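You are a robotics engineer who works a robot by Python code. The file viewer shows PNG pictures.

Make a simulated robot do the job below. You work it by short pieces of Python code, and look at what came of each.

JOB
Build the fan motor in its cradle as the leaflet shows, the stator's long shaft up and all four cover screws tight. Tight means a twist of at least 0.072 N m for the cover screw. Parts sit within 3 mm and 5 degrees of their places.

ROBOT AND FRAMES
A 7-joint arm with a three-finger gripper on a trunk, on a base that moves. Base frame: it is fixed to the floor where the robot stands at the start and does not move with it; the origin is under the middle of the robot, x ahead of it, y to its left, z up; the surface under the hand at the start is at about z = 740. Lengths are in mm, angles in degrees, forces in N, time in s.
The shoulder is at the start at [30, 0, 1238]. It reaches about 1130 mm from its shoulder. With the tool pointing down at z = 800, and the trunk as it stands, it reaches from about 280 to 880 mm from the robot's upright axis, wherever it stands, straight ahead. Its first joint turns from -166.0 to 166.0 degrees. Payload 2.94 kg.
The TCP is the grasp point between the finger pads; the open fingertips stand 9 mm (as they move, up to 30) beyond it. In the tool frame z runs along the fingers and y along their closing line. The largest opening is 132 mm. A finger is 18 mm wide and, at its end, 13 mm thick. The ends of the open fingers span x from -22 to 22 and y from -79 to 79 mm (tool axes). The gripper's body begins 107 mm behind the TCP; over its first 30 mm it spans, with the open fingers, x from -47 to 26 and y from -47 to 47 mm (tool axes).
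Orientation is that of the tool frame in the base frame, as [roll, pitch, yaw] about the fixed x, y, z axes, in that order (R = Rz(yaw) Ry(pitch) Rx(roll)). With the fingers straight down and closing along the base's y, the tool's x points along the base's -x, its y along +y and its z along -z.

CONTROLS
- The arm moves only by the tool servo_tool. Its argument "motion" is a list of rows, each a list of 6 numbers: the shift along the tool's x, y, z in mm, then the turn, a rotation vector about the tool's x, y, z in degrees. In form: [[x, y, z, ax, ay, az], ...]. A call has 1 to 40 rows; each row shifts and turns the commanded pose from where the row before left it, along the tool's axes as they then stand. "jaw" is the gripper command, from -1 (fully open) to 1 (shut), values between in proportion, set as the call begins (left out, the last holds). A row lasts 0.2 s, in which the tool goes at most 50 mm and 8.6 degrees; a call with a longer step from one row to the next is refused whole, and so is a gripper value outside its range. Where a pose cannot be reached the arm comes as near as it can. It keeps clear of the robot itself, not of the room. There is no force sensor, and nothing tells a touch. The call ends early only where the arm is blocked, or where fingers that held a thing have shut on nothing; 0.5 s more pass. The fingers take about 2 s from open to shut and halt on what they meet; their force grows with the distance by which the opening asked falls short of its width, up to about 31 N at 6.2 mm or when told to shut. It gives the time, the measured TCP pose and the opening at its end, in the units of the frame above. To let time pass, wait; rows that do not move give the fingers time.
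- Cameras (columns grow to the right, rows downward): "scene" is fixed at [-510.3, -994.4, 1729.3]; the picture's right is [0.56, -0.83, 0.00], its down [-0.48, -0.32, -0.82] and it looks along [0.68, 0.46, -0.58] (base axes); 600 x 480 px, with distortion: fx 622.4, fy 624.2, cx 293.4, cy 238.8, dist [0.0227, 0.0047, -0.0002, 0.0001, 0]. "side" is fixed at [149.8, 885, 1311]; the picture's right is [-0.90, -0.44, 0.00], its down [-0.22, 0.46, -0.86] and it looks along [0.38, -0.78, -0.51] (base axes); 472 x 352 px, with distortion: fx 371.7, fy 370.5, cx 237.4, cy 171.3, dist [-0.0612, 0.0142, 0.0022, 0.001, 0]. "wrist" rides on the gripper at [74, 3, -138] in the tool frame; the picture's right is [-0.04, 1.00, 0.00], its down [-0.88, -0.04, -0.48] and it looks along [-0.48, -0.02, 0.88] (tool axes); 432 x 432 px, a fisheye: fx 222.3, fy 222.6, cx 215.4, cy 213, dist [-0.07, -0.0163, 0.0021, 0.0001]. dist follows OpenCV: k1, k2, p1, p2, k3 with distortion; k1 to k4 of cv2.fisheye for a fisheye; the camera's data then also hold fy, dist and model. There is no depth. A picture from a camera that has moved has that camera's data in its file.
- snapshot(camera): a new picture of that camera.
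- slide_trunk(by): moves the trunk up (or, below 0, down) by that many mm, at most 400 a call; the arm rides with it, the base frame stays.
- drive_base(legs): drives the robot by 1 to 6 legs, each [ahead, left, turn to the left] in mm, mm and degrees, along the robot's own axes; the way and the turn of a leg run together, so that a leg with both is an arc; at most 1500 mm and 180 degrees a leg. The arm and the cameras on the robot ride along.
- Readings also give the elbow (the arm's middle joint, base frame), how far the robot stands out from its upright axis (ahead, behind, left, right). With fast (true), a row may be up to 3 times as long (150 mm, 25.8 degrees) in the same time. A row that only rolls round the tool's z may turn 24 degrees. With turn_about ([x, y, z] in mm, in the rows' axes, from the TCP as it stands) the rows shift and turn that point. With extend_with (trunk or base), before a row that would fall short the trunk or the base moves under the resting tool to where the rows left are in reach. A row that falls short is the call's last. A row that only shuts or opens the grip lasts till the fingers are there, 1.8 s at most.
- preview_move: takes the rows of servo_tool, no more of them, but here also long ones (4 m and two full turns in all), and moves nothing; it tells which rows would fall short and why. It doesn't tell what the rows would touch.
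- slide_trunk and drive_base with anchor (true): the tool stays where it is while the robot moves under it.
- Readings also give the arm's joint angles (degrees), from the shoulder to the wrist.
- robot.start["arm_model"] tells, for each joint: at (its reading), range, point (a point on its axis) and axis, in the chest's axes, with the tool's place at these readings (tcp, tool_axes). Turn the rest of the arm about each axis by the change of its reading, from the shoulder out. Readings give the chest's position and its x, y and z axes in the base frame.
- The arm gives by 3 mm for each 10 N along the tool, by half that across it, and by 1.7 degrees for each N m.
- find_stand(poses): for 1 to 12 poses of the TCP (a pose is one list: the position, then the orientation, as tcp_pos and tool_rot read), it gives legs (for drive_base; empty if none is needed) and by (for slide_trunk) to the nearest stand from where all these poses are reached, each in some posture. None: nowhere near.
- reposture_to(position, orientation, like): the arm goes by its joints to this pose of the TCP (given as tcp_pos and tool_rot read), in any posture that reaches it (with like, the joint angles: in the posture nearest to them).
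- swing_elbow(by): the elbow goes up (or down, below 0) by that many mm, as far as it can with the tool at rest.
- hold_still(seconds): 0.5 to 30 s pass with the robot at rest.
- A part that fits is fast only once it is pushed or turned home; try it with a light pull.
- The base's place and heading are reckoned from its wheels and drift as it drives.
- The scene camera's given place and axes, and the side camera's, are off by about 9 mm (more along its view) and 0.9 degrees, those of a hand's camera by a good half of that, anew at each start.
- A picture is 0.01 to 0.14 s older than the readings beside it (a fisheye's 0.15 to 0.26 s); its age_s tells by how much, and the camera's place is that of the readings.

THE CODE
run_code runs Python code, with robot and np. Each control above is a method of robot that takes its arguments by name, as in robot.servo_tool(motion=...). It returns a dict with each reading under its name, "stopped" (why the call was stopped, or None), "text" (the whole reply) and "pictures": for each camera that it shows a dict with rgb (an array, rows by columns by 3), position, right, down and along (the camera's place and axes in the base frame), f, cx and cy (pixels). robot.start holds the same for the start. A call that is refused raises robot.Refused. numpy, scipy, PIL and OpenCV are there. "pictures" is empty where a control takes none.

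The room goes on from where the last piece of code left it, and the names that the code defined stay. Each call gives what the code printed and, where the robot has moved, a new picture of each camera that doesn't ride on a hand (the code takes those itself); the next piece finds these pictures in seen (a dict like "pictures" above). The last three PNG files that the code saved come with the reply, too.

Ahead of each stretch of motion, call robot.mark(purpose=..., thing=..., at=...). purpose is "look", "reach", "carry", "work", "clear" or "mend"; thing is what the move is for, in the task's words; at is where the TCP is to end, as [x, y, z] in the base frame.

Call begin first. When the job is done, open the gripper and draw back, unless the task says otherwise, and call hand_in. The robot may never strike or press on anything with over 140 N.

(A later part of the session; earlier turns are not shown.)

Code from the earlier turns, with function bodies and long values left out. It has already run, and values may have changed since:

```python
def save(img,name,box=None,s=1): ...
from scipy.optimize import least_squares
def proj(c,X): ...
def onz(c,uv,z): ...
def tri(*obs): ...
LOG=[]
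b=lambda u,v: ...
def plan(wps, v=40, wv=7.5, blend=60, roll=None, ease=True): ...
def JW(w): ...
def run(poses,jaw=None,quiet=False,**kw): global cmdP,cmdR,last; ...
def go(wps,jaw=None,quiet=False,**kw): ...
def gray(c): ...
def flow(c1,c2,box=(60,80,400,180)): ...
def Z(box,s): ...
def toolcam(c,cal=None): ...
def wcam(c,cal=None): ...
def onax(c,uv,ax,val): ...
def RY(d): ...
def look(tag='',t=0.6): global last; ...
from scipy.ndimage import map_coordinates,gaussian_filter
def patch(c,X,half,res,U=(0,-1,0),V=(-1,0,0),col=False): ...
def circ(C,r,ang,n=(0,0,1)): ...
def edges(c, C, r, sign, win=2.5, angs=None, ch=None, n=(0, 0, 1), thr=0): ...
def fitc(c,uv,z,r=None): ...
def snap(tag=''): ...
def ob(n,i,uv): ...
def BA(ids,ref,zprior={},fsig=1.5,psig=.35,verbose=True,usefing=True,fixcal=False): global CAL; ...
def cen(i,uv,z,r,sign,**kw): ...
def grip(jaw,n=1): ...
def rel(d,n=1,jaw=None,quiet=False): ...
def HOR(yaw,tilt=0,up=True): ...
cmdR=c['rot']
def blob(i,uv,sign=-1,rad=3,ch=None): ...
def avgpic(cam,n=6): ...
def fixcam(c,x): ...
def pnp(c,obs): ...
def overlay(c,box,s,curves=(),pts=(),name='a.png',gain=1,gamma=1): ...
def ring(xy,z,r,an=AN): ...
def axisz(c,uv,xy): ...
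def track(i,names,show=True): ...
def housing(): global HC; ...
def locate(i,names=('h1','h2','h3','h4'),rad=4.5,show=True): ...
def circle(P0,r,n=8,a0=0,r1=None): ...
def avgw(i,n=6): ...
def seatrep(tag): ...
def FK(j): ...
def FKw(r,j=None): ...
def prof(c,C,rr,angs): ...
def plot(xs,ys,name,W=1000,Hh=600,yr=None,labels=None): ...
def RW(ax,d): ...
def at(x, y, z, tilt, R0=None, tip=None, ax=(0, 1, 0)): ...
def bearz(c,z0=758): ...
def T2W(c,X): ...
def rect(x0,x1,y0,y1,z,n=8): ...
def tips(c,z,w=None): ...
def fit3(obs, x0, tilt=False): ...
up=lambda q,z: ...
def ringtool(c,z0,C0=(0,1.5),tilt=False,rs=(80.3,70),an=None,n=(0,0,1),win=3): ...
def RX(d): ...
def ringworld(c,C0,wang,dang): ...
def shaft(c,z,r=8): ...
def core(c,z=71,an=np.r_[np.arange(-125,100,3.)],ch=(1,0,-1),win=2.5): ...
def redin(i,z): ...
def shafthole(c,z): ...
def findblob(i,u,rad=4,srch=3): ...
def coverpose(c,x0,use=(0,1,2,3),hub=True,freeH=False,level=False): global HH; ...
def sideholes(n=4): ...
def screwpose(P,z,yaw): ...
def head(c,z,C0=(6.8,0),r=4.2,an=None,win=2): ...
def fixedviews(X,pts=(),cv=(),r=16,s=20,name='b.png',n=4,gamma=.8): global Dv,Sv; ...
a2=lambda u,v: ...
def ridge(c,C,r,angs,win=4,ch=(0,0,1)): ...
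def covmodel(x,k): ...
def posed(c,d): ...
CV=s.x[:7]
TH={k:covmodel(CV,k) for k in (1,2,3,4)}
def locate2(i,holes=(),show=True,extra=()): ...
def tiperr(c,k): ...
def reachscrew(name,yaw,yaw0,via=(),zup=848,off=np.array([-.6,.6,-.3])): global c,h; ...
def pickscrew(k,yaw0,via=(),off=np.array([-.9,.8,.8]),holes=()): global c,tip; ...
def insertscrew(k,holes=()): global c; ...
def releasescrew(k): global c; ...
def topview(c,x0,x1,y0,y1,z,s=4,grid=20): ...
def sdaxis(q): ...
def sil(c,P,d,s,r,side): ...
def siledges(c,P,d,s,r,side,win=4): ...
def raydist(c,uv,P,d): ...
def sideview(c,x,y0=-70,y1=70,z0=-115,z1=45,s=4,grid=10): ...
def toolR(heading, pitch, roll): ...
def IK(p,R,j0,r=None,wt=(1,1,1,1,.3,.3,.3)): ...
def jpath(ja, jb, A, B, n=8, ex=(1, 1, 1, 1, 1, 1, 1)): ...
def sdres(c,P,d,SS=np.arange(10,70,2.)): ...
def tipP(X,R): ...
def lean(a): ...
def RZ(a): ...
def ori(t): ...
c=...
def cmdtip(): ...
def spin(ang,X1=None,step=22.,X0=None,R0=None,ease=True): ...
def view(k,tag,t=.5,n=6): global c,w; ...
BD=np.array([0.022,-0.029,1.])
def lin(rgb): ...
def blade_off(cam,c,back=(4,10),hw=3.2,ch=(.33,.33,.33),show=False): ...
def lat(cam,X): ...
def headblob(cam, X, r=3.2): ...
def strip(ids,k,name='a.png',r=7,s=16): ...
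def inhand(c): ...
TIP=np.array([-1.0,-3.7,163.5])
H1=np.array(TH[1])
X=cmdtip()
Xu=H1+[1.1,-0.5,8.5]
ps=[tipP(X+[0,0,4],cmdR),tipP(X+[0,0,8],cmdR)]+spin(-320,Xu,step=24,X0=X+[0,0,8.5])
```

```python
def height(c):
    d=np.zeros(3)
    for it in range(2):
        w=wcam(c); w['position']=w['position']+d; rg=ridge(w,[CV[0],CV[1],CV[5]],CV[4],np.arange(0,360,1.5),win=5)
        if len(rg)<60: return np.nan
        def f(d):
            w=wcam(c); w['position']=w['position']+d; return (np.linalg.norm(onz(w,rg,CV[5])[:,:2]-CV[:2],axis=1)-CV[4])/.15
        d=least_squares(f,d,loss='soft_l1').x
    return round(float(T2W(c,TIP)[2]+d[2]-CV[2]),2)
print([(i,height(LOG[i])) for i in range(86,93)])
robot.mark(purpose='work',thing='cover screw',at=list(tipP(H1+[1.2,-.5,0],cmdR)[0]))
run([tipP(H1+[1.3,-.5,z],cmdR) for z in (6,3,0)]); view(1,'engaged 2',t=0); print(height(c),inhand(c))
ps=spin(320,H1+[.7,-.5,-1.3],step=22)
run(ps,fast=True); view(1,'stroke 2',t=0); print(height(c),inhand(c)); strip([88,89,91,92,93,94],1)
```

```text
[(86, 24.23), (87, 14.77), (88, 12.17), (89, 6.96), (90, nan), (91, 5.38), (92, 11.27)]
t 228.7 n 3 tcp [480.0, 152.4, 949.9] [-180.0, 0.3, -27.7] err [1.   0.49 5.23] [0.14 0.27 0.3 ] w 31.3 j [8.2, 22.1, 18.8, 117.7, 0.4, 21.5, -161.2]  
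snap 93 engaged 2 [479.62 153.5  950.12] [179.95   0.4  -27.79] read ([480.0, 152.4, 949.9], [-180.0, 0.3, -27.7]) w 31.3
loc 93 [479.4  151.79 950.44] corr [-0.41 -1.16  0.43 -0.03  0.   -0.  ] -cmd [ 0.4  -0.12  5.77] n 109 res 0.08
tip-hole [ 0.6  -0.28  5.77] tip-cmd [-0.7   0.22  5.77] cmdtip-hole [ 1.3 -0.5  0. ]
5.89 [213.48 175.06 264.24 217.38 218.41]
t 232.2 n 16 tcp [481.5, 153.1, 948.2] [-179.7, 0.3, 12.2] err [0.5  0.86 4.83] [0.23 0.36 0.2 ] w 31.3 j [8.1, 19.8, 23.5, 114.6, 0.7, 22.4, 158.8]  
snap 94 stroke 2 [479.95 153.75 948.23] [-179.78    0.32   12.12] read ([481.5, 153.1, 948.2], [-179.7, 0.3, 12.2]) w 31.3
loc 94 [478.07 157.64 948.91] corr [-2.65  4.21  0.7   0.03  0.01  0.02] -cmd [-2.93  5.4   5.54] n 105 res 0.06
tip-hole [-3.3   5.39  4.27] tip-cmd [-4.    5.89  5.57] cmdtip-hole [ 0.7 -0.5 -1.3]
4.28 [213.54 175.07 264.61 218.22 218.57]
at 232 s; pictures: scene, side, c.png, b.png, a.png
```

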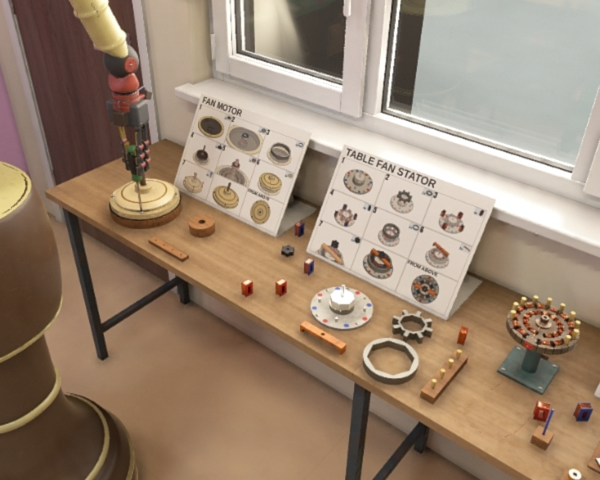

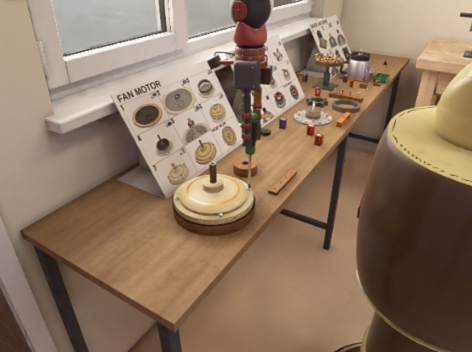

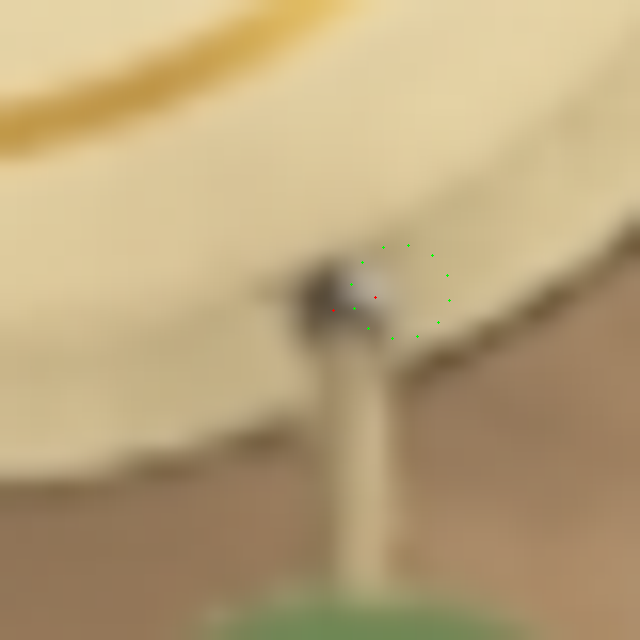

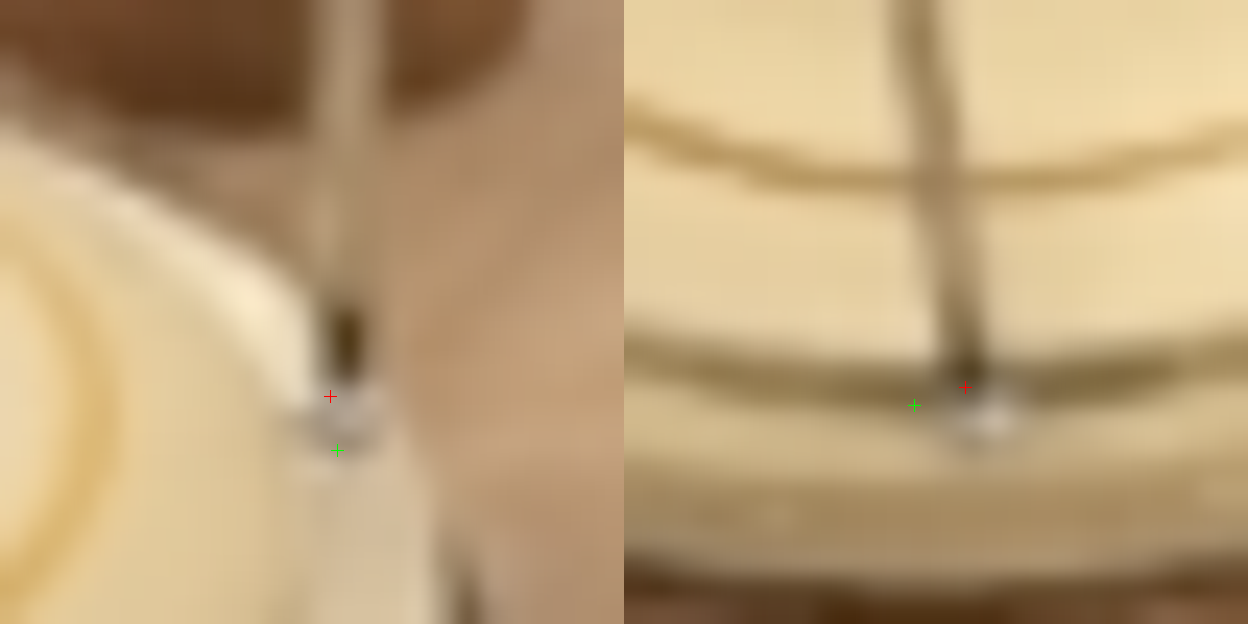

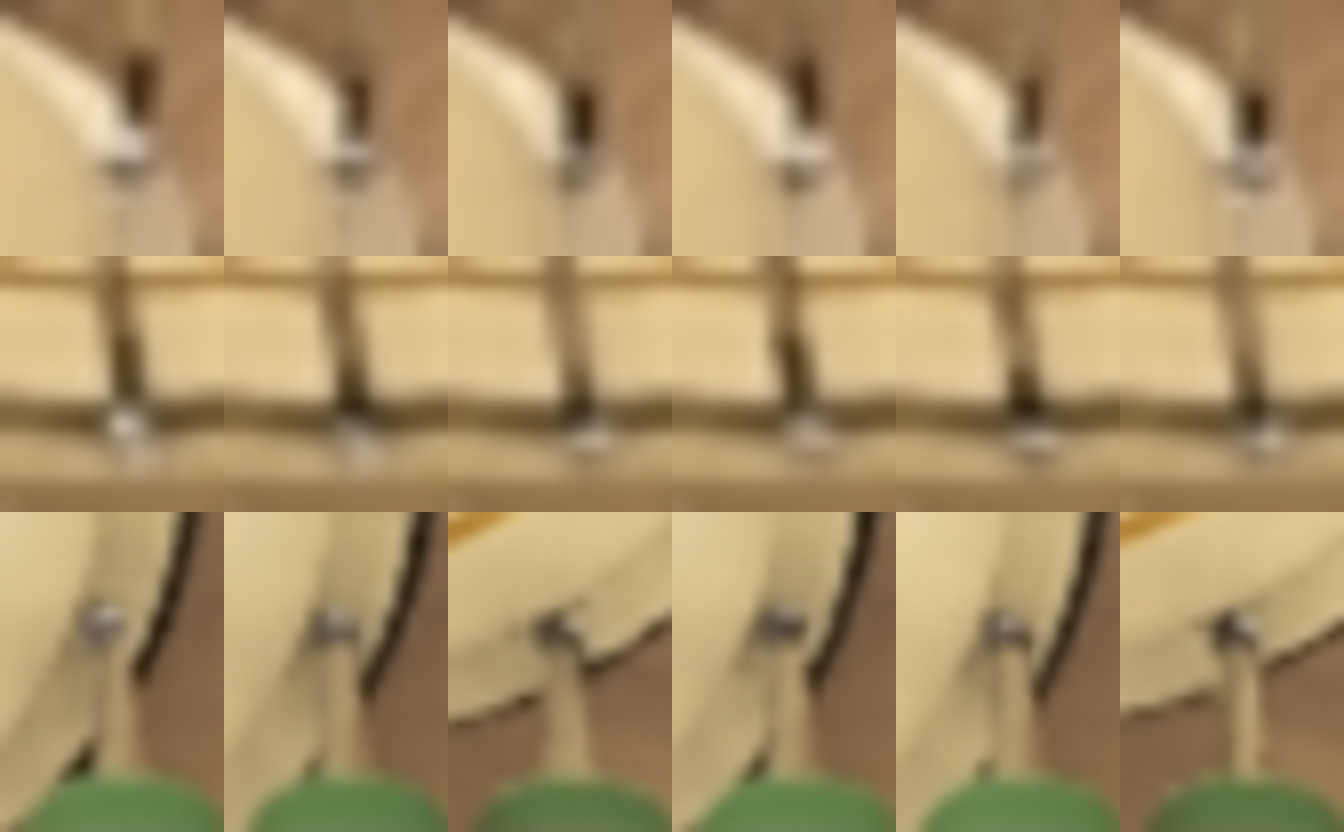

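```python
def cycle(k,h,xy=(1.2,-.5),xy2=(.7,-.5),press=3.0,adv=1.1,ang=320,z0=2.7,step=22):
    # h: present seated tip height over the flange; z0: free offset actual-cmd
    Hk=np.array(TH[k]); X=cmdtip(); zu=Hk[2]+h+6-z0; ze=h-z0-press
    ps=[tipP([X[0],X[1],(X[2]+zu)/2],cmdR),tipP([X[0],X[1],zu],cmdR)]
    ps+=spin(-ang,[Hk[0]+xy[0],Hk[1]+xy[1],zu],step=24,X0=[X[0],X[1],zu]); R=ps[-1][1]
    ps+=[tipP([Hk[0]+xy[0],Hk[1]+xy[1],zu+(Hk[2]+ze+.5-zu)*t],R) for t in (.05,.3,.65,1)]
    ps+=spin(ang,Hk+[xy2[0],xy2[1],ze-adv],step=step,X0=Hk+[xy[0],xy[1],ze],R0=R)
    robot.mark(purpose='work',thing='cover screw',at=list(ps[-1][0]))
    run(ps,fast=True); view(k,'stroke'); hh=height(c); print('HEIGHT',hh,inhand(c)); return hh
h=4.28
for n_ in range(2):
    h2=cycle(1,h); ok=0.8<h-h2<1.4; h=h2
    if not ok: break
strip([91]+list(range(94,len(LOG))),1)
```

```text
t 240.0 n 37 tcp [482.4, 154.7, 948.1] [-179.6, 0.2, 12.5] err [1.4  2.46 5.95] [0.35 0.28 0.5 ] w 31.3 j [8.2, 16.2, 30.1, 110.3, 1.1, 23.7, 158.0]  
snap 95 stroke [481.47 154.49 946.87] [-179.63    0.42   12.24] read ([482.9, 155.0, 948.1], [-179.7, 0.5, 12.4]) w 31.3
loc 95 [483.12 153.3  948.46] corr [ 0.93 -1.44  0.98 -0.01 -0.03 -0.01] -cmd [2.12 1.07 6.31] n 105 res 0.05
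tip-hole [1.48 1.3  3.82] tip-cmd [0.78 1.8  6.34] cmdtip-hole [ 0.7  -0.5  -2.52]
HEIGHT 3.97 [213.55 175.5  264.22 218.18 218.06]
at 241 s; pictures: scene, side, c.png, b.png, a.png
```

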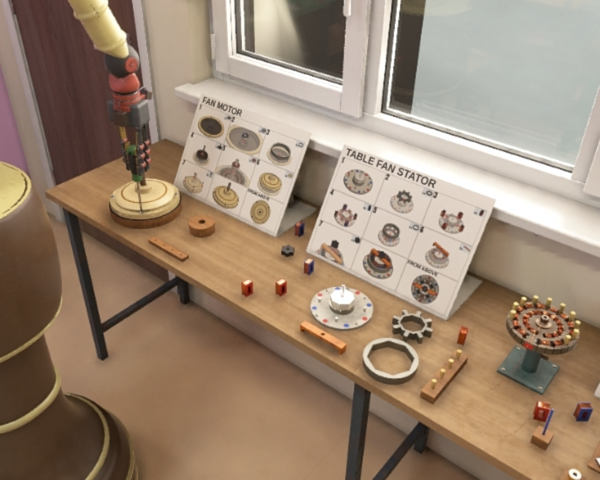

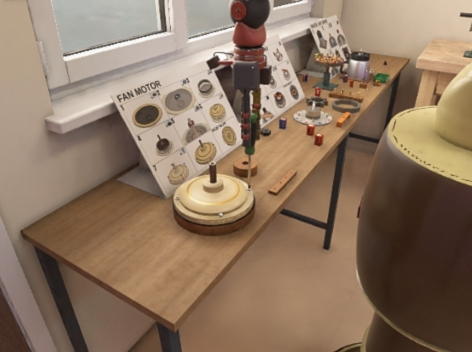

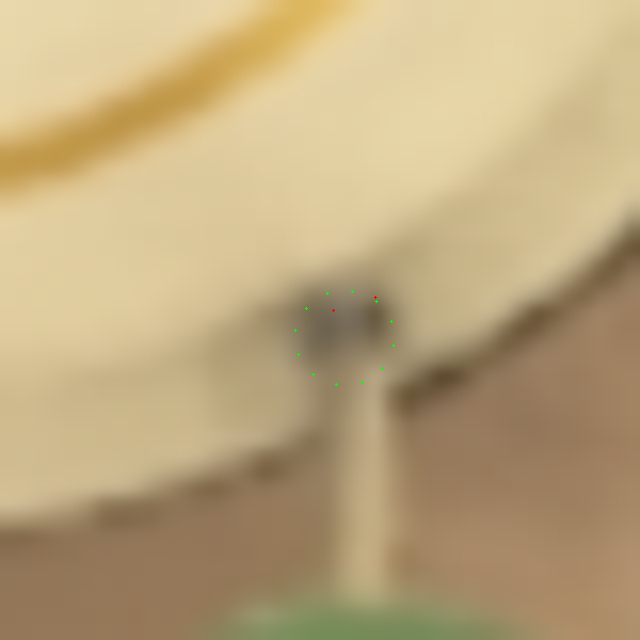

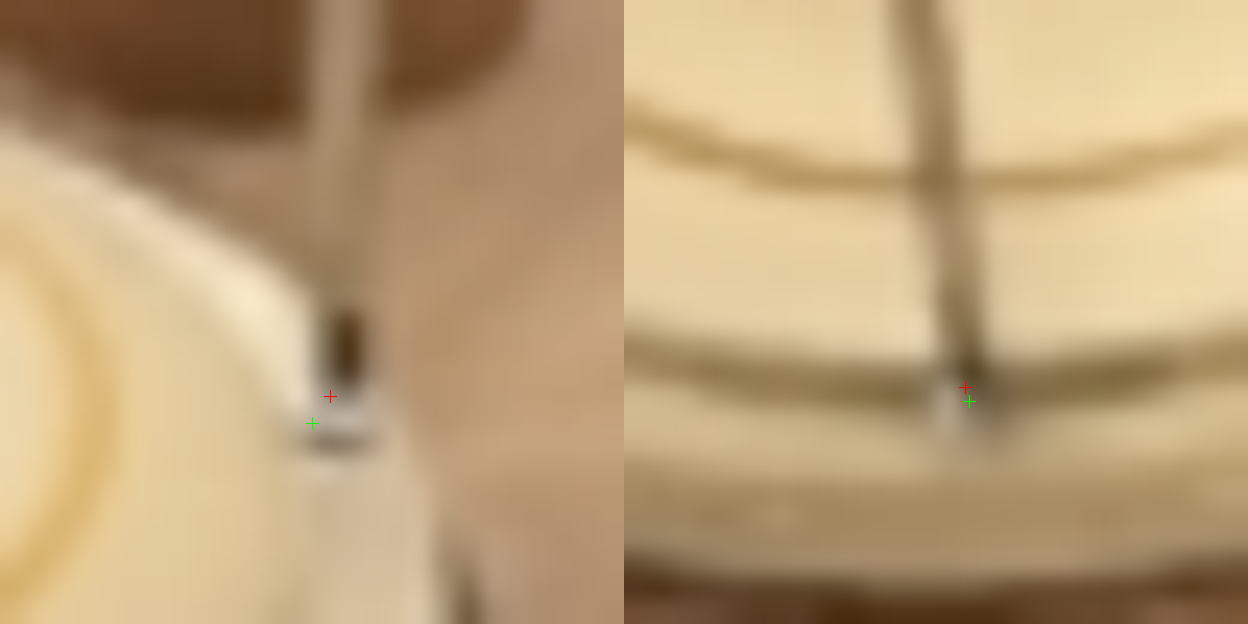

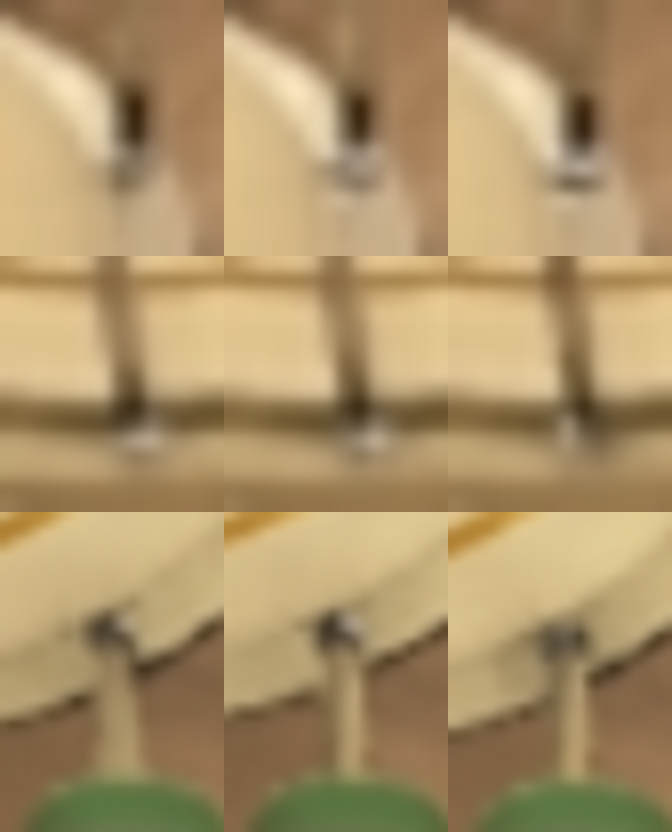

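```python
save(np.hstack([overlay(LOG[i],(175,145,260,275),5,name=None,gamma=.7) for i in (91,94,95)]),'a.png')
def shift(a,b,box):
    A=gaussian_filter(np.asarray(a['rgb'],float),(.6,.6,0)); B=gaussian_filter(np.asarray(b['rgb'],float),(.6,.6,0)); yy,xx=np.mgrid[box[1]:box[3],box[0]:box[2]]
    fa=A[...,1]-A[...,0]; fb=B[...,1]-B[...,0]; fa=np.clip(fa+15,0,None); fb=np.clip(fb+15,0,None)
    return least_squares(lambda d:(map_coordinates(fb,[yy+d[1],xx+d[0]],order=3)*d[2]-fa[yy,xx]).ravel(),[0,0,1.]).x
def collar(i,j):
    X=T2W(LOG[i],TIP-BD*110); obs=[]
    for key in 'DS':
        u=proj(LOG[i][key],X); ui=u.astype(int); d=shift(LOG[i][key],LOG[j][key],(ui[0]-8,ui[1]-8,ui[0]+9,ui[1]+10)); obs.append((LOG[j][key],u+d[:2]))
    Y,e=tri(*obs); return Y-X,e
for a_,b_ in ((87,88),(88,89),(88,92),(89,93),(91,94),(94,95),(91,95),(89,91),(93,94)): print(a_,b_,collar(a_,b_),height(LOG[b_])-height(LOG[a_]))
save(np.vstack([np.hstack([overlay(LOG[i][key],tuple(np.r_[proj(LOG[i][key],H1)+[-12,-62],proj(LOG[i][key],H1)+[12,8]].astype(int)),8,name=None) for i in (89,90,91,93,94,95)]) for key in 'DS']),'b.png')
```

```text
87 88 (array([-0.23,  1.17, -2.87]), [array([-0., -0.]), array([-0.,  0.])]) -2.5999999999999996
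88 89 (array([ 0.85,  1.23, -5.16]), [array([0., 0.]), array([ 0., -0.])]) -5.21
88 92 (array([ 0.7 ,  1.13, -0.73]), [array([0.1, 0.1]), array([ 0. , -0.1])]) -0.9000000000000004
89 93 (array([ 0.33,  0.02, -0.83]), [array([0.1, 0.1]), array([ 0. , -0.1])]) -1.0700000000000003
91 94 (array([ 0.21,  0.21, -0.53]), [array([0., 0.]), array([ 0., -0.])]) -1.0999999999999996
94 95 (array([ 0.98,  0.31, -0.43]), [array([-0., -0.]), array([-0.,  0.])]) -0.31000000000000005
91 95 (array([ 1.19,  0.51, -0.96]), [array([-0., -0.]), array([-0.,  0.])]) -1.4099999999999997
89 91 (array([ 1.25, -1.05, -1.93]), [array([0.2, 0.2]), array([ 0.1, -0.2])]) -1.58
93 94 (array([ 1.11, -0.82, -1.59]), [array([0.1, 0.1]), array([ 0.1, -0.1])]) -1.6099999999999994
at 241 s; pictures: a.png, b.png
```

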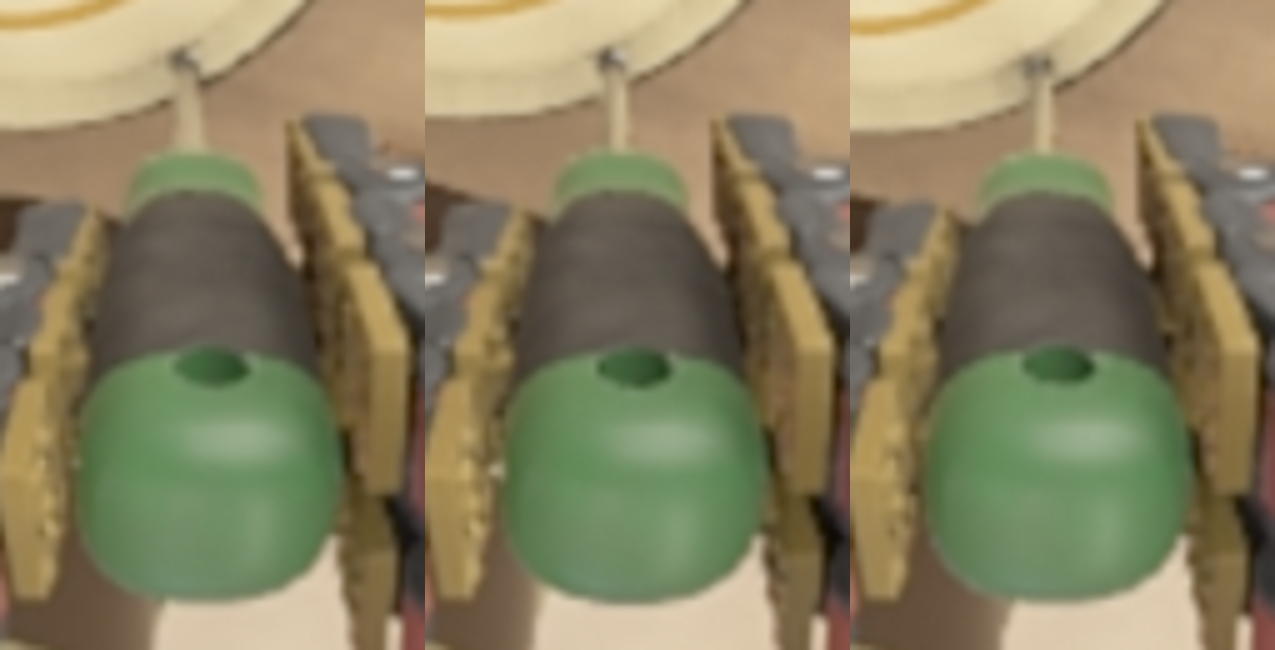

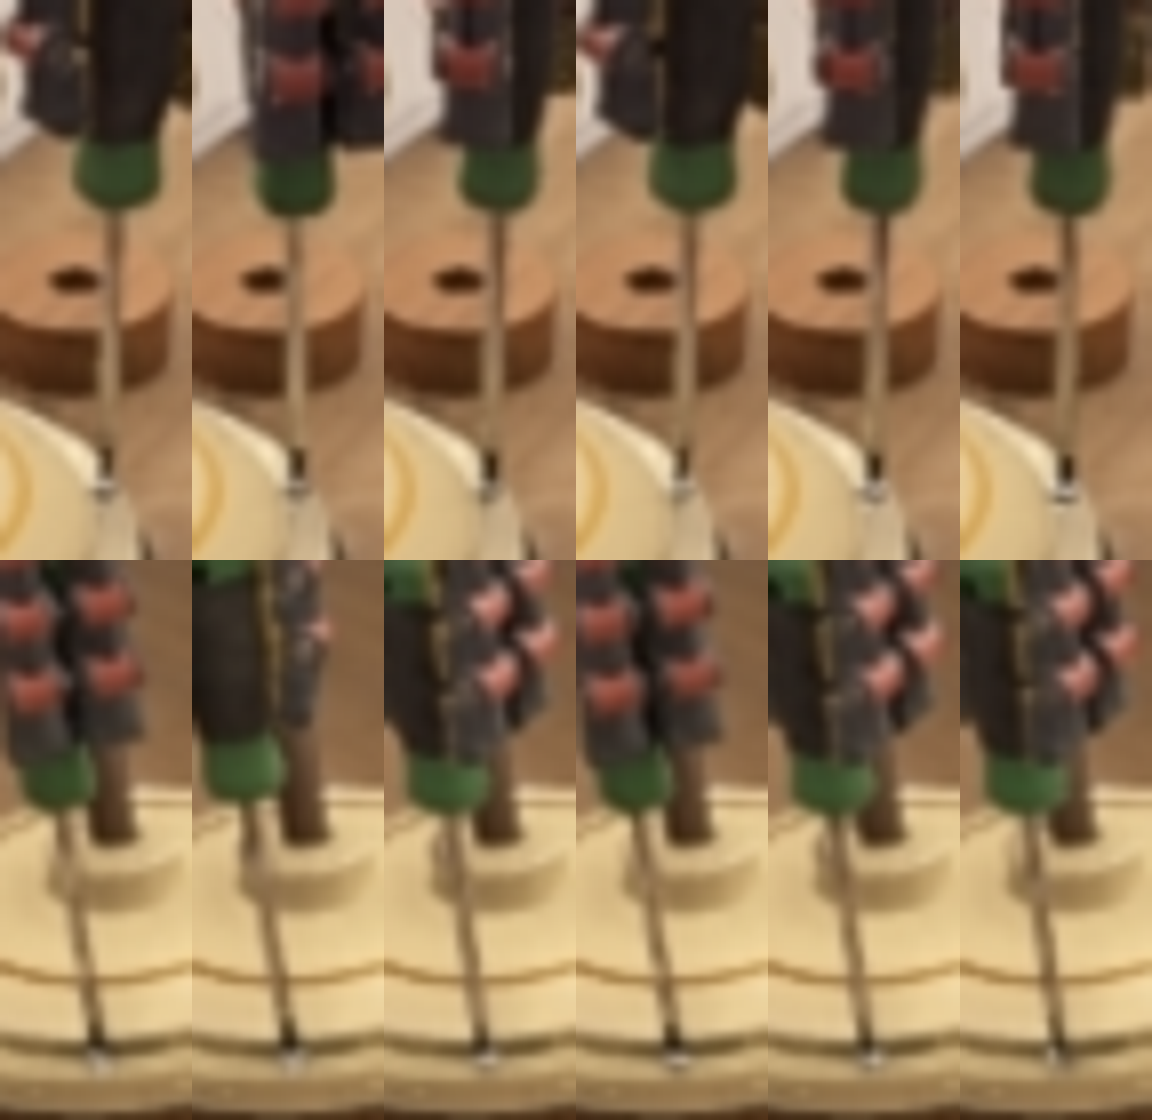

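```python
def back(k,h,xy,yaw=-28,z0=3.0):
    Hk=np.array(TH[k]); X=cmdtip(); zu=Hk[2]+h+6-z0; y0=cmdR.as_euler('xyz',degrees=True)[2]; ang=(yaw-y0)%360
    ps=[tipP([X[0],X[1],(X[2]+zu)/2],cmdR),tipP([X[0],X[1],zu],cmdR)]+spin(-ang,[Hk[0]+xy[0],Hk[1]+xy[1],zu],step=24,X0=[X[0],X[1],zu])
    robot.mark(purpose='work',thing='cover screw',at=list(ps[-1][0]))
    run(ps,fast=True); view(k,'back'); print(inhand(c),'side',blade_off(c['D'],c,(5,12),2.2),'scene',blade_off(c['S'],c,(12,34),2.5))
back(1,4.0,(1.1,-.7)); strip([88,92,93,95,96],1); print(collar(92,96))
```

```text
t 244.4 n 17 tcp [480.4, 152.8, 952.0] [179.8, 0.3, -27.9] err [1.6  1.09 0.33] [-0.04  0.36  0.1 ] w 31.3 j [8.1, 13.8, 32.3, 109.7, -0.1, 24.2, -160.5]  
snap 96 back [480.31 152.55 952.38] [179.64   0.15 -27.95] read ([480.4, 152.9, 952.2], [179.8, 0.2, -28.0]) w 31.3
loc 96 [479.66 151.9  953.2 ] corr [-0.69 -0.82  0.91 -0.01  0.01 -0.  ] -cmd [0.87 0.19 1.53] n 109 res 0.05
tip-hole [ 1.07 -1.21  8.51] tip-cmd [-0.03 -0.51  1.51] cmdtip-hole [ 1.1 -0.7  7. ]
[213.68 175.36 264.21 216.73 218.01] side [1.1  1.82] scene [-0.84 -0.63 -0.03 -0.88 -1.02 -1.02 -0.75]
(array([ 0.45, -0.3 , -2.27]), [array([0., 0.]), array([ 0., -0.])])
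at 245 s; pictures: scene, side, c.png, b.png, a.png
```

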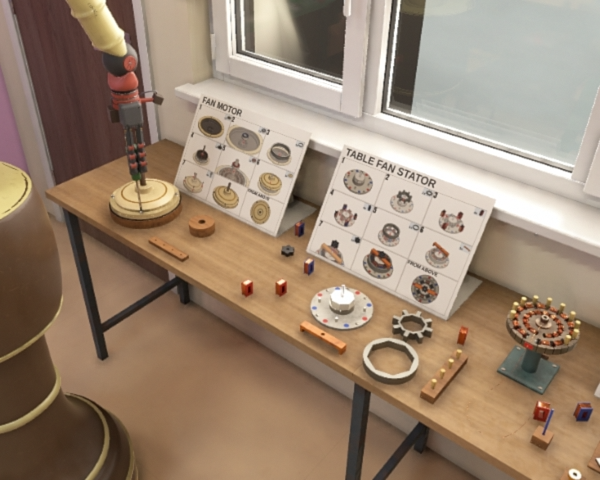

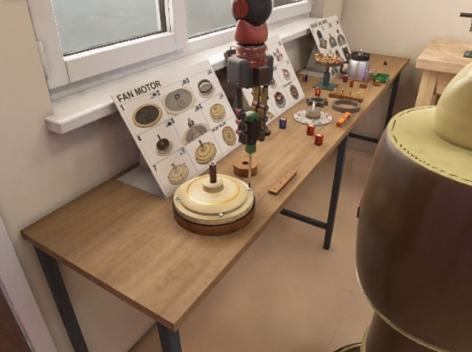

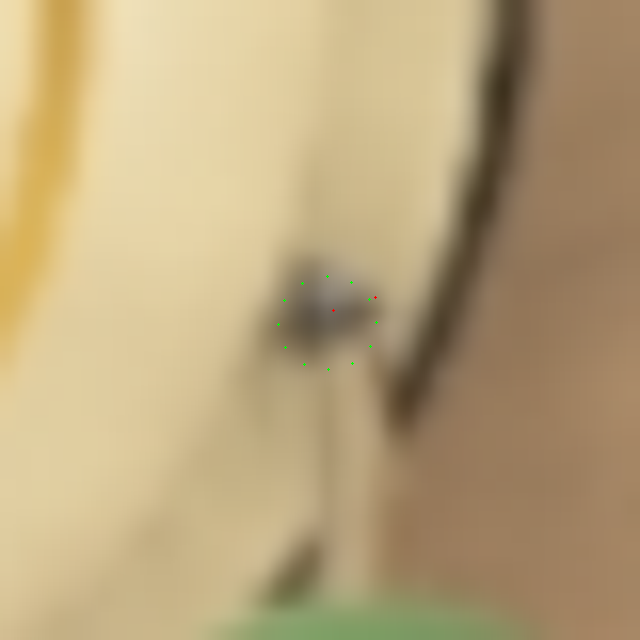

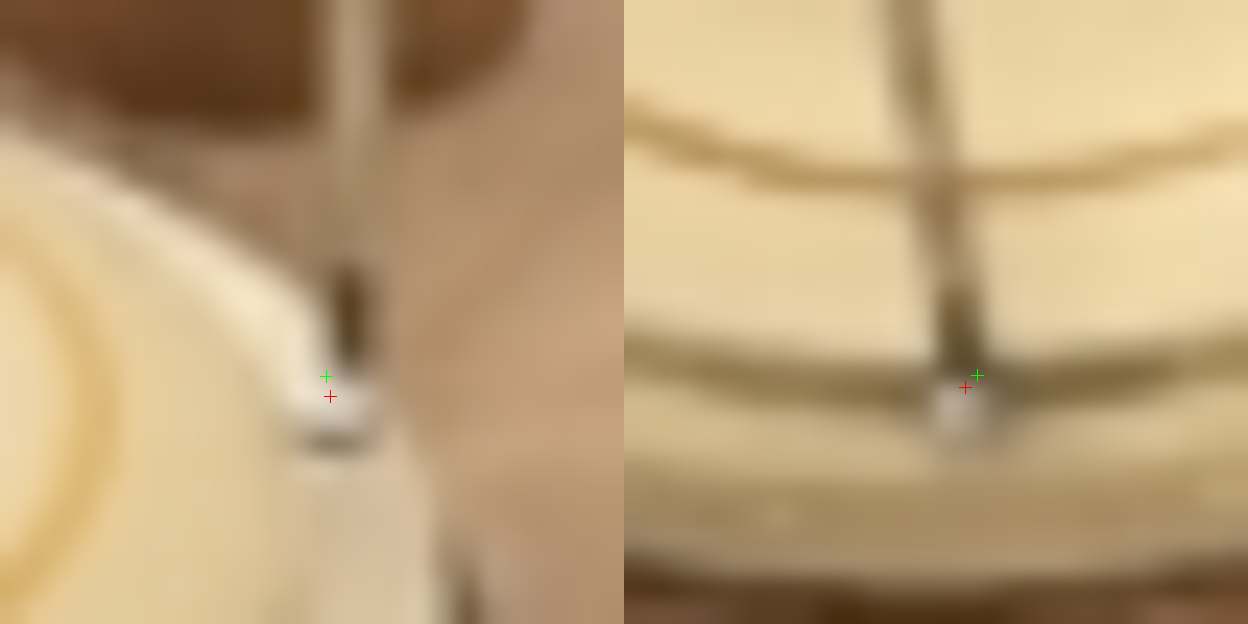

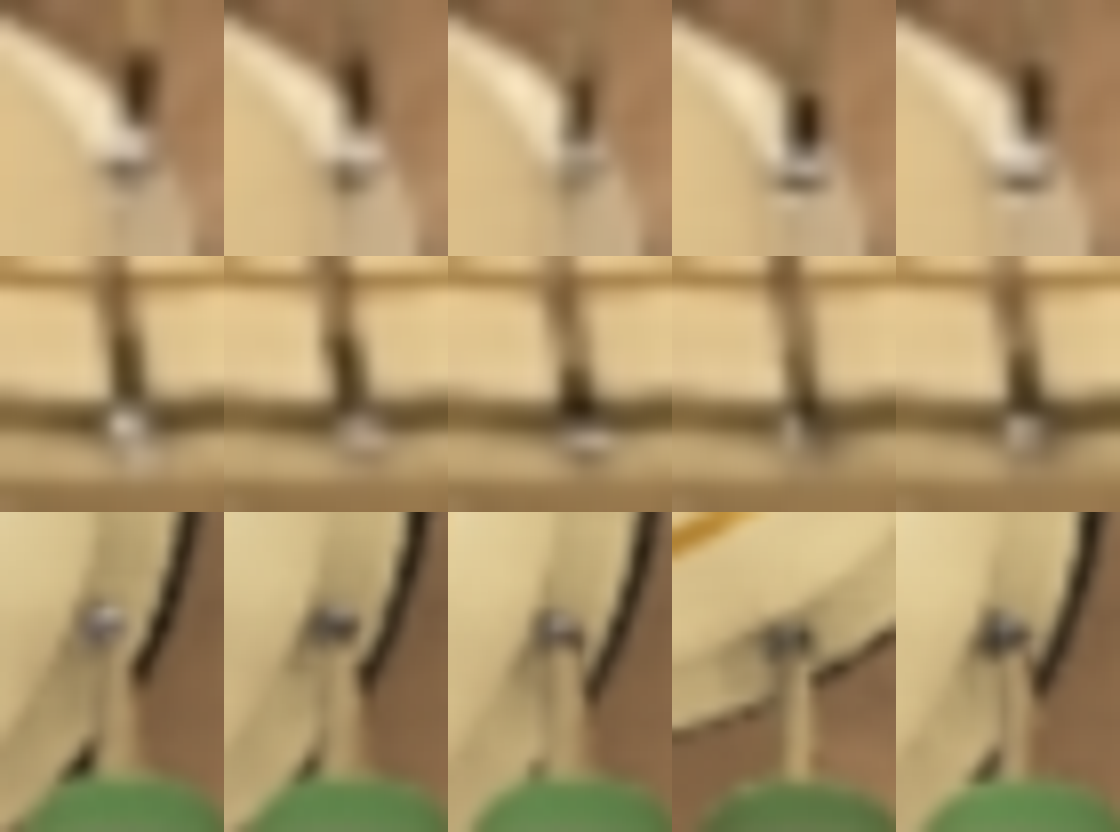

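```python
TIP=np.array([-2.3,-3.2,163.5])
REF={1:np.array([.6,.5])}; ENDS={1:[91,94,95]}; HT={1:4.0}
def latpos(k,c):
    e=T2W(c,TIP)-TH[k]; return np.array([lat(c['D'],TH[k])@e+np.median(blade_off(c['D'],c,(5,13),2.2)),lat(c['S'],TH[k])@e+np.median(blade_off(c['S'],c,(12,34),2.5))])
def aimerr(k,c,wf=.5):
    e=(T2W(c,TIP)-TH[k])[:2]
    if k in REF:
        e2=np.linalg.solve(np.array([lat(c['D'],TH[k])[:2],lat(c['S'],TH[k])[:2]]),latpos(k,c)-REF[k]); print('aim wrist',e,'fixed',e2); e=e*(1-wf)+e2*wf
    return e
def stroke(k,e,xy2=(-.4,-.9),press=3.,adv=.5,z0=2.3,yaw1=12,step=22,upd=.6):
    global TIP
    Hk=np.array(TH[k]); X=cmdtip(); ze=Hk[2]+HT[k]-z0-press; A=X[:2]-e; y0=cmdR.as_euler('xyz',degrees=True)[2]; ang=(y0-yaw1)%360
    ps=[tipP([A[0],A[1],X[2]+(ze+1-X[2])*t],cmdR) for t in (.05,.3,.65,1)]
    sp=spin(ang,[Hk[0]+xy2[0],Hk[1]+xy2[1],ze-adv],step=step,X0=[Hk[0]+xy2[0],Hk[1]+xy2[1],ze]); dxy=np.r_[A-Hk[:2]-xy2,0]
    ps+=[(p+dxy*max(0,1-(i+1)/4),R) for i,(p,R) in enumerate(sp)]
    robot.mark(purpose='work',thing='cover screw',at=list(ps[-1][0]))
    run(ps,fast=True); view(k,'stroke'); hh=height(c); dz=np.nan
    if ENDS.get(k): dz=collar(ENDS[k][-1],c['id'])[0][2]
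    ENDS.setdefault(k,[]).append(c['id']); dt=c['rot'].inv().apply(np.r_[(Hk-T2W(c,TIP))[:2],0]); c['TIP']=TIP+dt
    if np.linalg.norm(dt)<3: TIP=TIP+upd*dt*[1,1,0]
    print('>>> HEIGHT',hh,'collar dz %.2f'%dz,'seated tip',c['TIP'],'hand',inhand(c),'lat',latpos(k,c)); return hh,dz,np.linalg.norm(dt)
def loop(k,n,xy=None,yaw0=-45,first=False,**kw):
    global AIM
    for i in range(n):
        if not(first and i==0): back(k,HT[k],AIM,yaw=yaw0,z0=2.)
        e=aimerr(k,c)
        if np.linalg.norm(e)>2.5: print('large aim error'); break
        AIM=(cmdtip()-TH[k])[:2]-.6*e
        hh,dz,dt=stroke(k,e,**kw)
        if dt<3 and abs(hh-HT[k])<2: HT[k]=hh
        if not(-.85<dz<-.3) or dt>3: break
loop(1,2,first=True); strip(ENDS[1][-6:],1)
```

```text
aim wrist [-0.31 -1.04] fixed [-0.14 -0.71]
t 249.3 n 20 tcp [483.7, 156.1, 947.1] [-179.8, 0.4, 12.4] err [2.63 3.5  4.23] [0.11 0.43 0.4 ] w 31.3 j [7.9, 13.6, 34.5, 107.6, 0.4, 24.6, 158.9]  
snap 97 stroke [482.32 155.56 946.71] [-179.72    0.31   12.38] read ([483.5, 156.0, 947.1], [-179.7, 0.3, 12.4]) w 31.3
loc 97 [482.98 153.65 947.5 ] corr [ 0.08 -2.13  0.59 -0.01 -0.01 -0.01] -cmd [1.92 1.06 4.63] n 105 res 0.06
tip-hole [0.51 0.68 2.86] tip-cmd [0.91 1.58 4.66] cmdtip-hole [-0.4 -0.9 -1.8]
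>>> HEIGHT 2.99 collar dz -0.67 seated tip [ -2.94  -2.64 163.5 ] hand [213.61 175.6  264.21 218.15 218.  ] lat [0.65 0.36]
t 253.4 n 16 tcp [478.2, 153.2, 955.0] [-180.0, 0.0, -44.8] err [-0.08  0.98  3.34] [ 0.  -0.   0.2] w 31.3 j [8.0, 11.1, 36.0, 107.9, 0.4, 24.7, -144.0]  
snap 98 back [477.06 154.31 952.81] [-179.98    0.08  -44.77] read ([478.9, 155.1, 953.3], [-179.9, 0.1, -44.6]) w 31.3
loc 98 [478.61 152.95 953.74] corr [ 0.63 -1.75  0.69 -0.02 -0.02 -0.01] -cmd [0.33 0.73 2.08] n 107 res 0.05
tip-hole [0.09 0.88 9.07] tip-cmd [0.24 0.88 2.08] cmdtip-hole [-0.15 -0.01  6.99]
[213.64 175.46 264.24 215.71 218.04] side [-0.36  0.24] scene [0.71 0.86 1.84 1.21 0.72 0.34 0.41]
aim wrist [0.09 0.88] fixed [0.67 1.21]
t 258.2 n 19 tcp [483.4, 154.3, 946.1] [-179.8, 0.3, 12.4] err [2.03 1.3  4.24] [0.13 0.34 0.4 ] w 31.3 j [7.9, 12.0, 37.2, 106.0, 0.3, 25.0, 159.1]  
snap 99 stroke [481.68 154.16 946.35] [-179.9     0.27   12.31] read ([483.2, 154.3, 946.1], [-179.7, 0.3, 12.4]) w 31.3
loc 99 [482.29 153.91 947.08] corr [-0.15 -0.32  0.86 -0.   -0.   -0.  ] -cmd [0.92 0.91 5.22] n 105 res 0.04
tip-hole [-0.29  0.11  2.43] tip-cmd [0.11 1.01 5.24] cmdtip-hole [-0.4  -0.9  -2.81]
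>>> HEIGHT 2.56 collar dz -0.80 seated tip [ -2.43  -2.69 163.5 ] hand [213.56 175.43 264.66 217.9  218.36] lat [0.54 0.67]
at 259 s; pictures: scene, side, c.png, b.png, a.png
```

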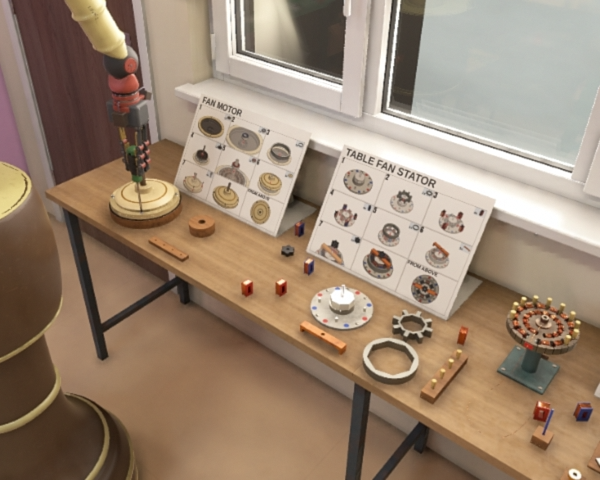

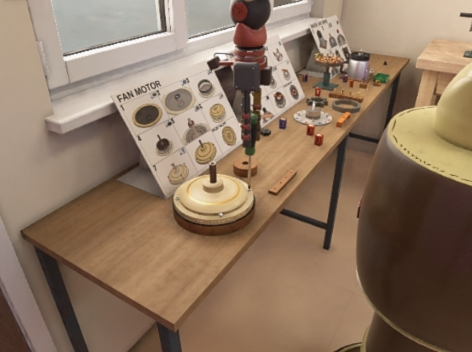

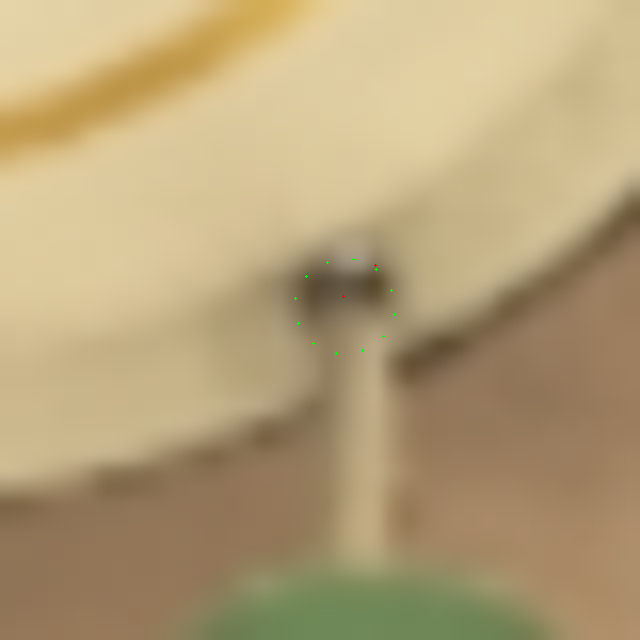

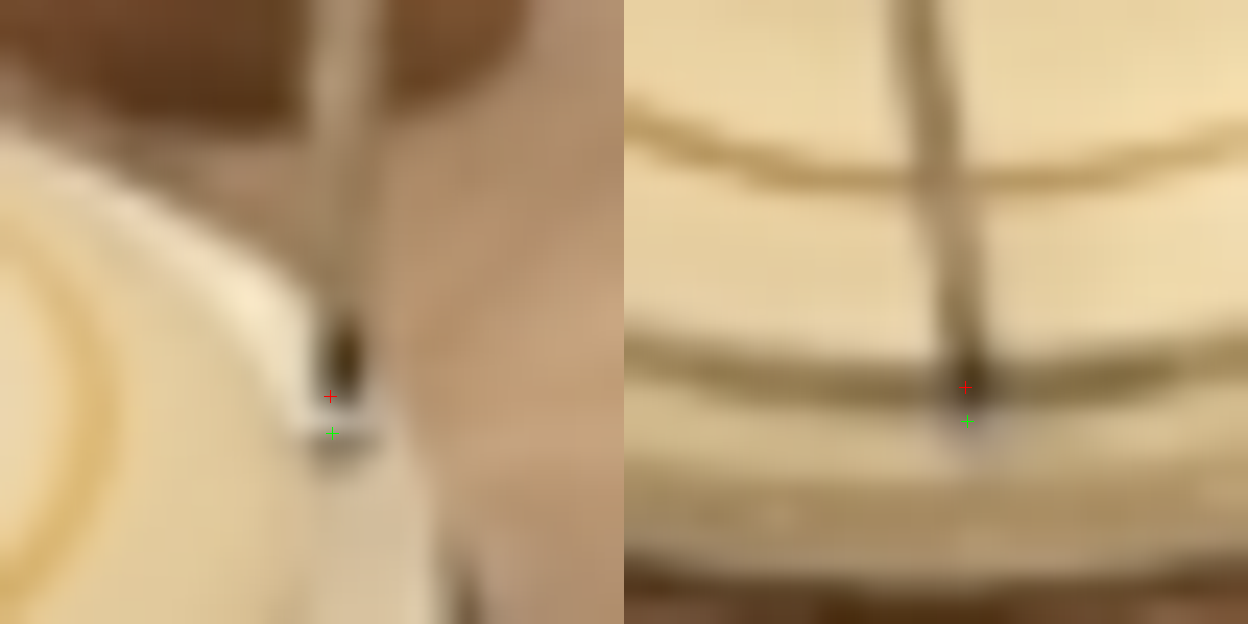

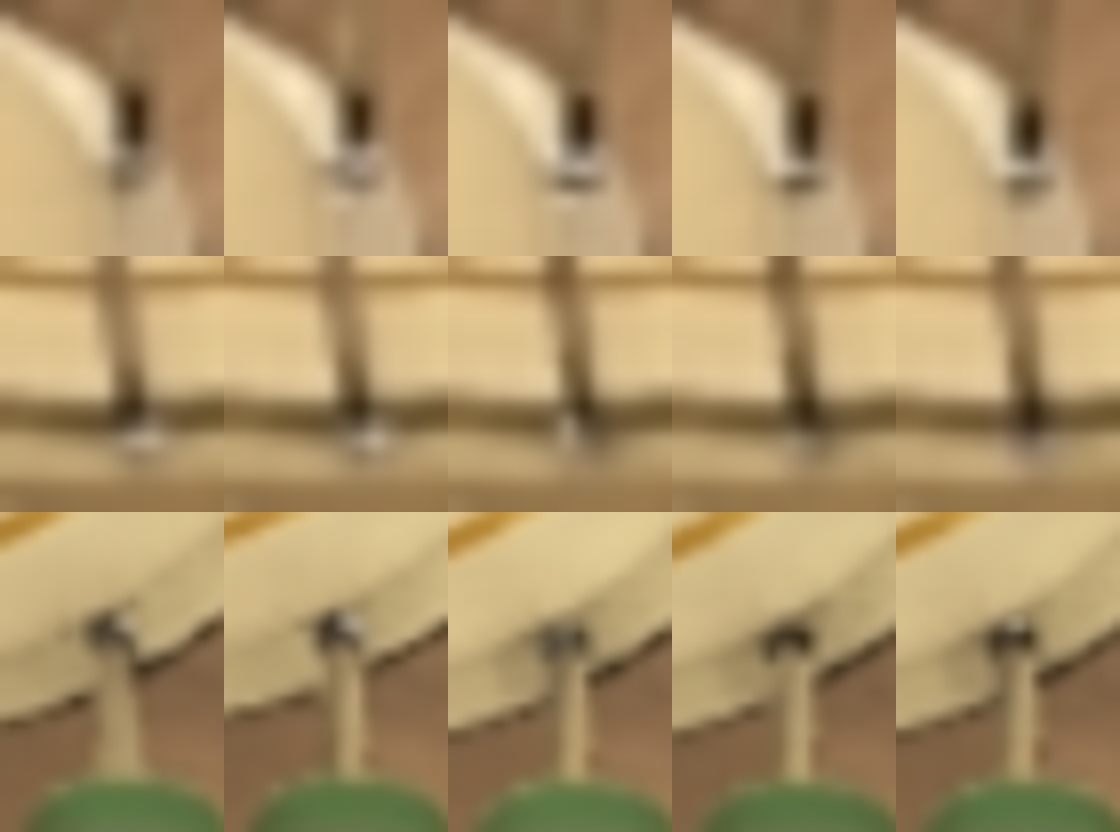

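```python
loop(1,3,yaw0=-28); strip(ENDS[1][-6:],1)
save(np.hstack([overlay(LOG[i],(175,145,260,275),4,name=None,gamma=.7) for i in ENDS[1][-4:]]),'c.png')
```

```text
t 262.6 n 17 tcp [480.0, 152.0, 953.2] [179.8, 0.1, -27.7] err [0.88 0.11 1.97] [-0.13  0.18  0.3 ] w 31.3 j [7.9, 10.5, 37.5, 106.6, -0.4, 25.3, -160.3]  
snap 100 back [479.91 152.45 953.7 ] [179.73   0.08 -28.04] read ([480.2, 151.7, 953.4], [179.8, 0.0, -27.9]) w 31.3
loc 100 [480.02 151.67 954.4 ] corr [-0.04 -0.41  0.86 -0.01 -0.01 -0.  ] -cmd [ 0.9  -0.22  3.17] n 109 res 0.06
tip-hole [-0.03 -1.45  9.72] tip-cmd [ 0.35 -0.82  3.16] cmdtip-hole [-0.37 -0.63  6.56]
[213.65 175.33 264.64 216.38 218.4 ] side [-1.05 -0.52  0.35] scene [0.77 0.57 0.24 1.1  1.31 1.29 1.14]
aim wrist [-0.03 -1.45] fixed [ 1.05 -1.12]
t 267.7 n 20 tcp [482.1, 153.7, 945.8] [-179.9, 0.2, 12.3] err [0.9  0.63 4.37] [0.06 0.22 0.3 ] w 31.3 j [7.9, 11.1, 38.6, 105.2, 0.3, 25.1, 159.2]  
snap 101 stroke [483.07 154.58 945.01] [-179.91    0.24   12.36] read ([482.4, 153.6, 945.8], [-179.8, 0.3, 12.4]) w 31.3
loc 101 [482.64 153.85 946.48] corr [-0.1  -0.23  1.07  0.   -0.01 -0.  ] -cmd [1.43 0.78 5.04] n 105 res 0.05
tip-hole [ 0.33 -0.02  1.82] tip-cmd [0.73 0.88 5.06] cmdtip-hole [-0.4  -0.9  -3.24]
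>>> HEIGHT 1.95 collar dz -0.46 seated tip [ -2.84  -2.85 163.5 ] hand [213.6  175.55 264.5  217.84 218.19] lat [0.52 0.54]
t 272.0 n 17 tcp [479.3, 152.7, 953.1] [179.9, 0.0, -27.5] err [0.35 0.18 2.48] [-0.09  0.05  0.5 ] w 31.3 j [8.0, 9.8, 38.7, 105.8, 0.0, 25.5, -160.9]  
snap 102 back [479.35 153.32 952.05] [179.86  -0.03 -27.79] read ([479.4, 152.6, 953.1], [179.8, 0.1, -27.7]) w 31.3
loc 102 [479.48 152.34 953.88] corr [ 0.1  -0.62  1.31 -0.01 -0.01 -0.01] -cmd [ 0.52 -0.18  3.26] n 109 res 0.05
tip-hole [-0.24 -0.47  9.2 ] tip-cmd [ 0.44 -0.61  3.25] cmdtip-hole [-0.68  0.14  5.95]
[213.66 175.53 264.35 216.   217.96] side [-0.35  0.56] scene [0.87 0.98 1.48 0.5  0.24 0.24 0.39]
aim wrist [-0.24 -0.47] fixed [0.45 0.32]
t 276.8 n 20 tcp [482.6, 154.0, 944.5] [-179.9, 0.2, 14.3] err [1.2  0.94 3.68] [0.05 0.22 2.3 ] w 31.3 j [7.9, 10.7, 39.4, 104.8, 0.2, 25.1, 157.3]  
snap 103 stroke [480.46 153.3  944.3 ] [180.     0.24  13.74] read ([482.8, 153.9, 944.5], [-179.9, 0.2, 13.8]) w 31.3
loc 103 [481.93 153.63 946.04] corr [ 0.3   0.03  1.64  0.01 -0.02 -0.  ] -cmd [0.53 0.57 5.22] n 104 res 0.05
tip-hole [-0.53 -0.57  1.38] tip-cmd [-0.13  0.33  5.23] cmdtip-hole [-0.4  -0.9  -3.85]
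>>> HEIGHT 1.5 collar dz -0.31 seated tip [ -2.07  -3.25 163.5 ] hand [213.22 176.48 266.1  216.56 220.55] lat [0.55 0.35]
t 281.1 n 17 tcp [478.3, 153.2, 953.9] [179.9, 0.0, -27.5] err [-0.12  0.68  3.73] [-0.09  0.05  0.5 ] w 31.3 j [8.0, 9.3, 39.3, 105.7, -0.1, 25.5, -160.8]  
snap 104 back [478.9  153.83 953.22] [179.77   0.02 -27.73] read ([478.6, 153.4, 953.9], [179.9, 0.0, -27.6]) w 31.3
loc 104 [479.3  152.57 954.33] corr [ 0.55 -1.05  0.77 -0.01 -0.02 -0.01] -cmd [0.88 0.05 4.15] n 109 res 0.06
tip-hole [-0.17 -0.36  9.64] tip-cmd [ 0.57 -0.54  4.14] cmdtip-hole [-0.74  0.18  5.5 ]
[213.24 176.31 266.15 214.07 221.76] side [-0.53  0.11] scene [-0.22 -0.12  0.31  0.13 -0.17 -0.44 -0.5 ]
aim wrist [-0.17 -0.36] fixed [0.35 1.27]
t 286.1 n 20 tcp [481.8, 152.4, 944.6] [-179.8, 0.3, 12.9] err [ 0.73 -0.32  4.23] [0.13 0.34 0.9 ] w 0.3 j [8.0, 10.5, 39.8, 104.5, 0.4, 25.3, 158.4] STOP stopped in row 20: the held thing left the tool; the commanded pose is now the measured one
snap 105 stroke [481.67 152.22 944.43] [-179.92    0.33   12.82] read ([481.8, 152.6, 944.7], [-179.8, 0.3, 13.0]) w 0.3
loc 105 [482.63 152.73 945.39] corr [ 0.9   0.32  0.82  0.02 -0.03 -0.  ] -cmd [1.56 0.   5.01] n 105 res 0.05
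tip-hole [ 0.24 -0.88  0.73] tip-cmd [0.64 0.02 5.03] cmdtip-hole [-0.4 -0.9 -4.3]
>>> HEIGHT 0.81 collar dz 11.45 seated tip [ -2.37  -3.99 163.5 ] hand [214.15 176.58 264.85 217.83 221.4 ] lat [   2.78 -200.53]
at 287 s; pictures: scene, side, b.png, a.png, c.png
```

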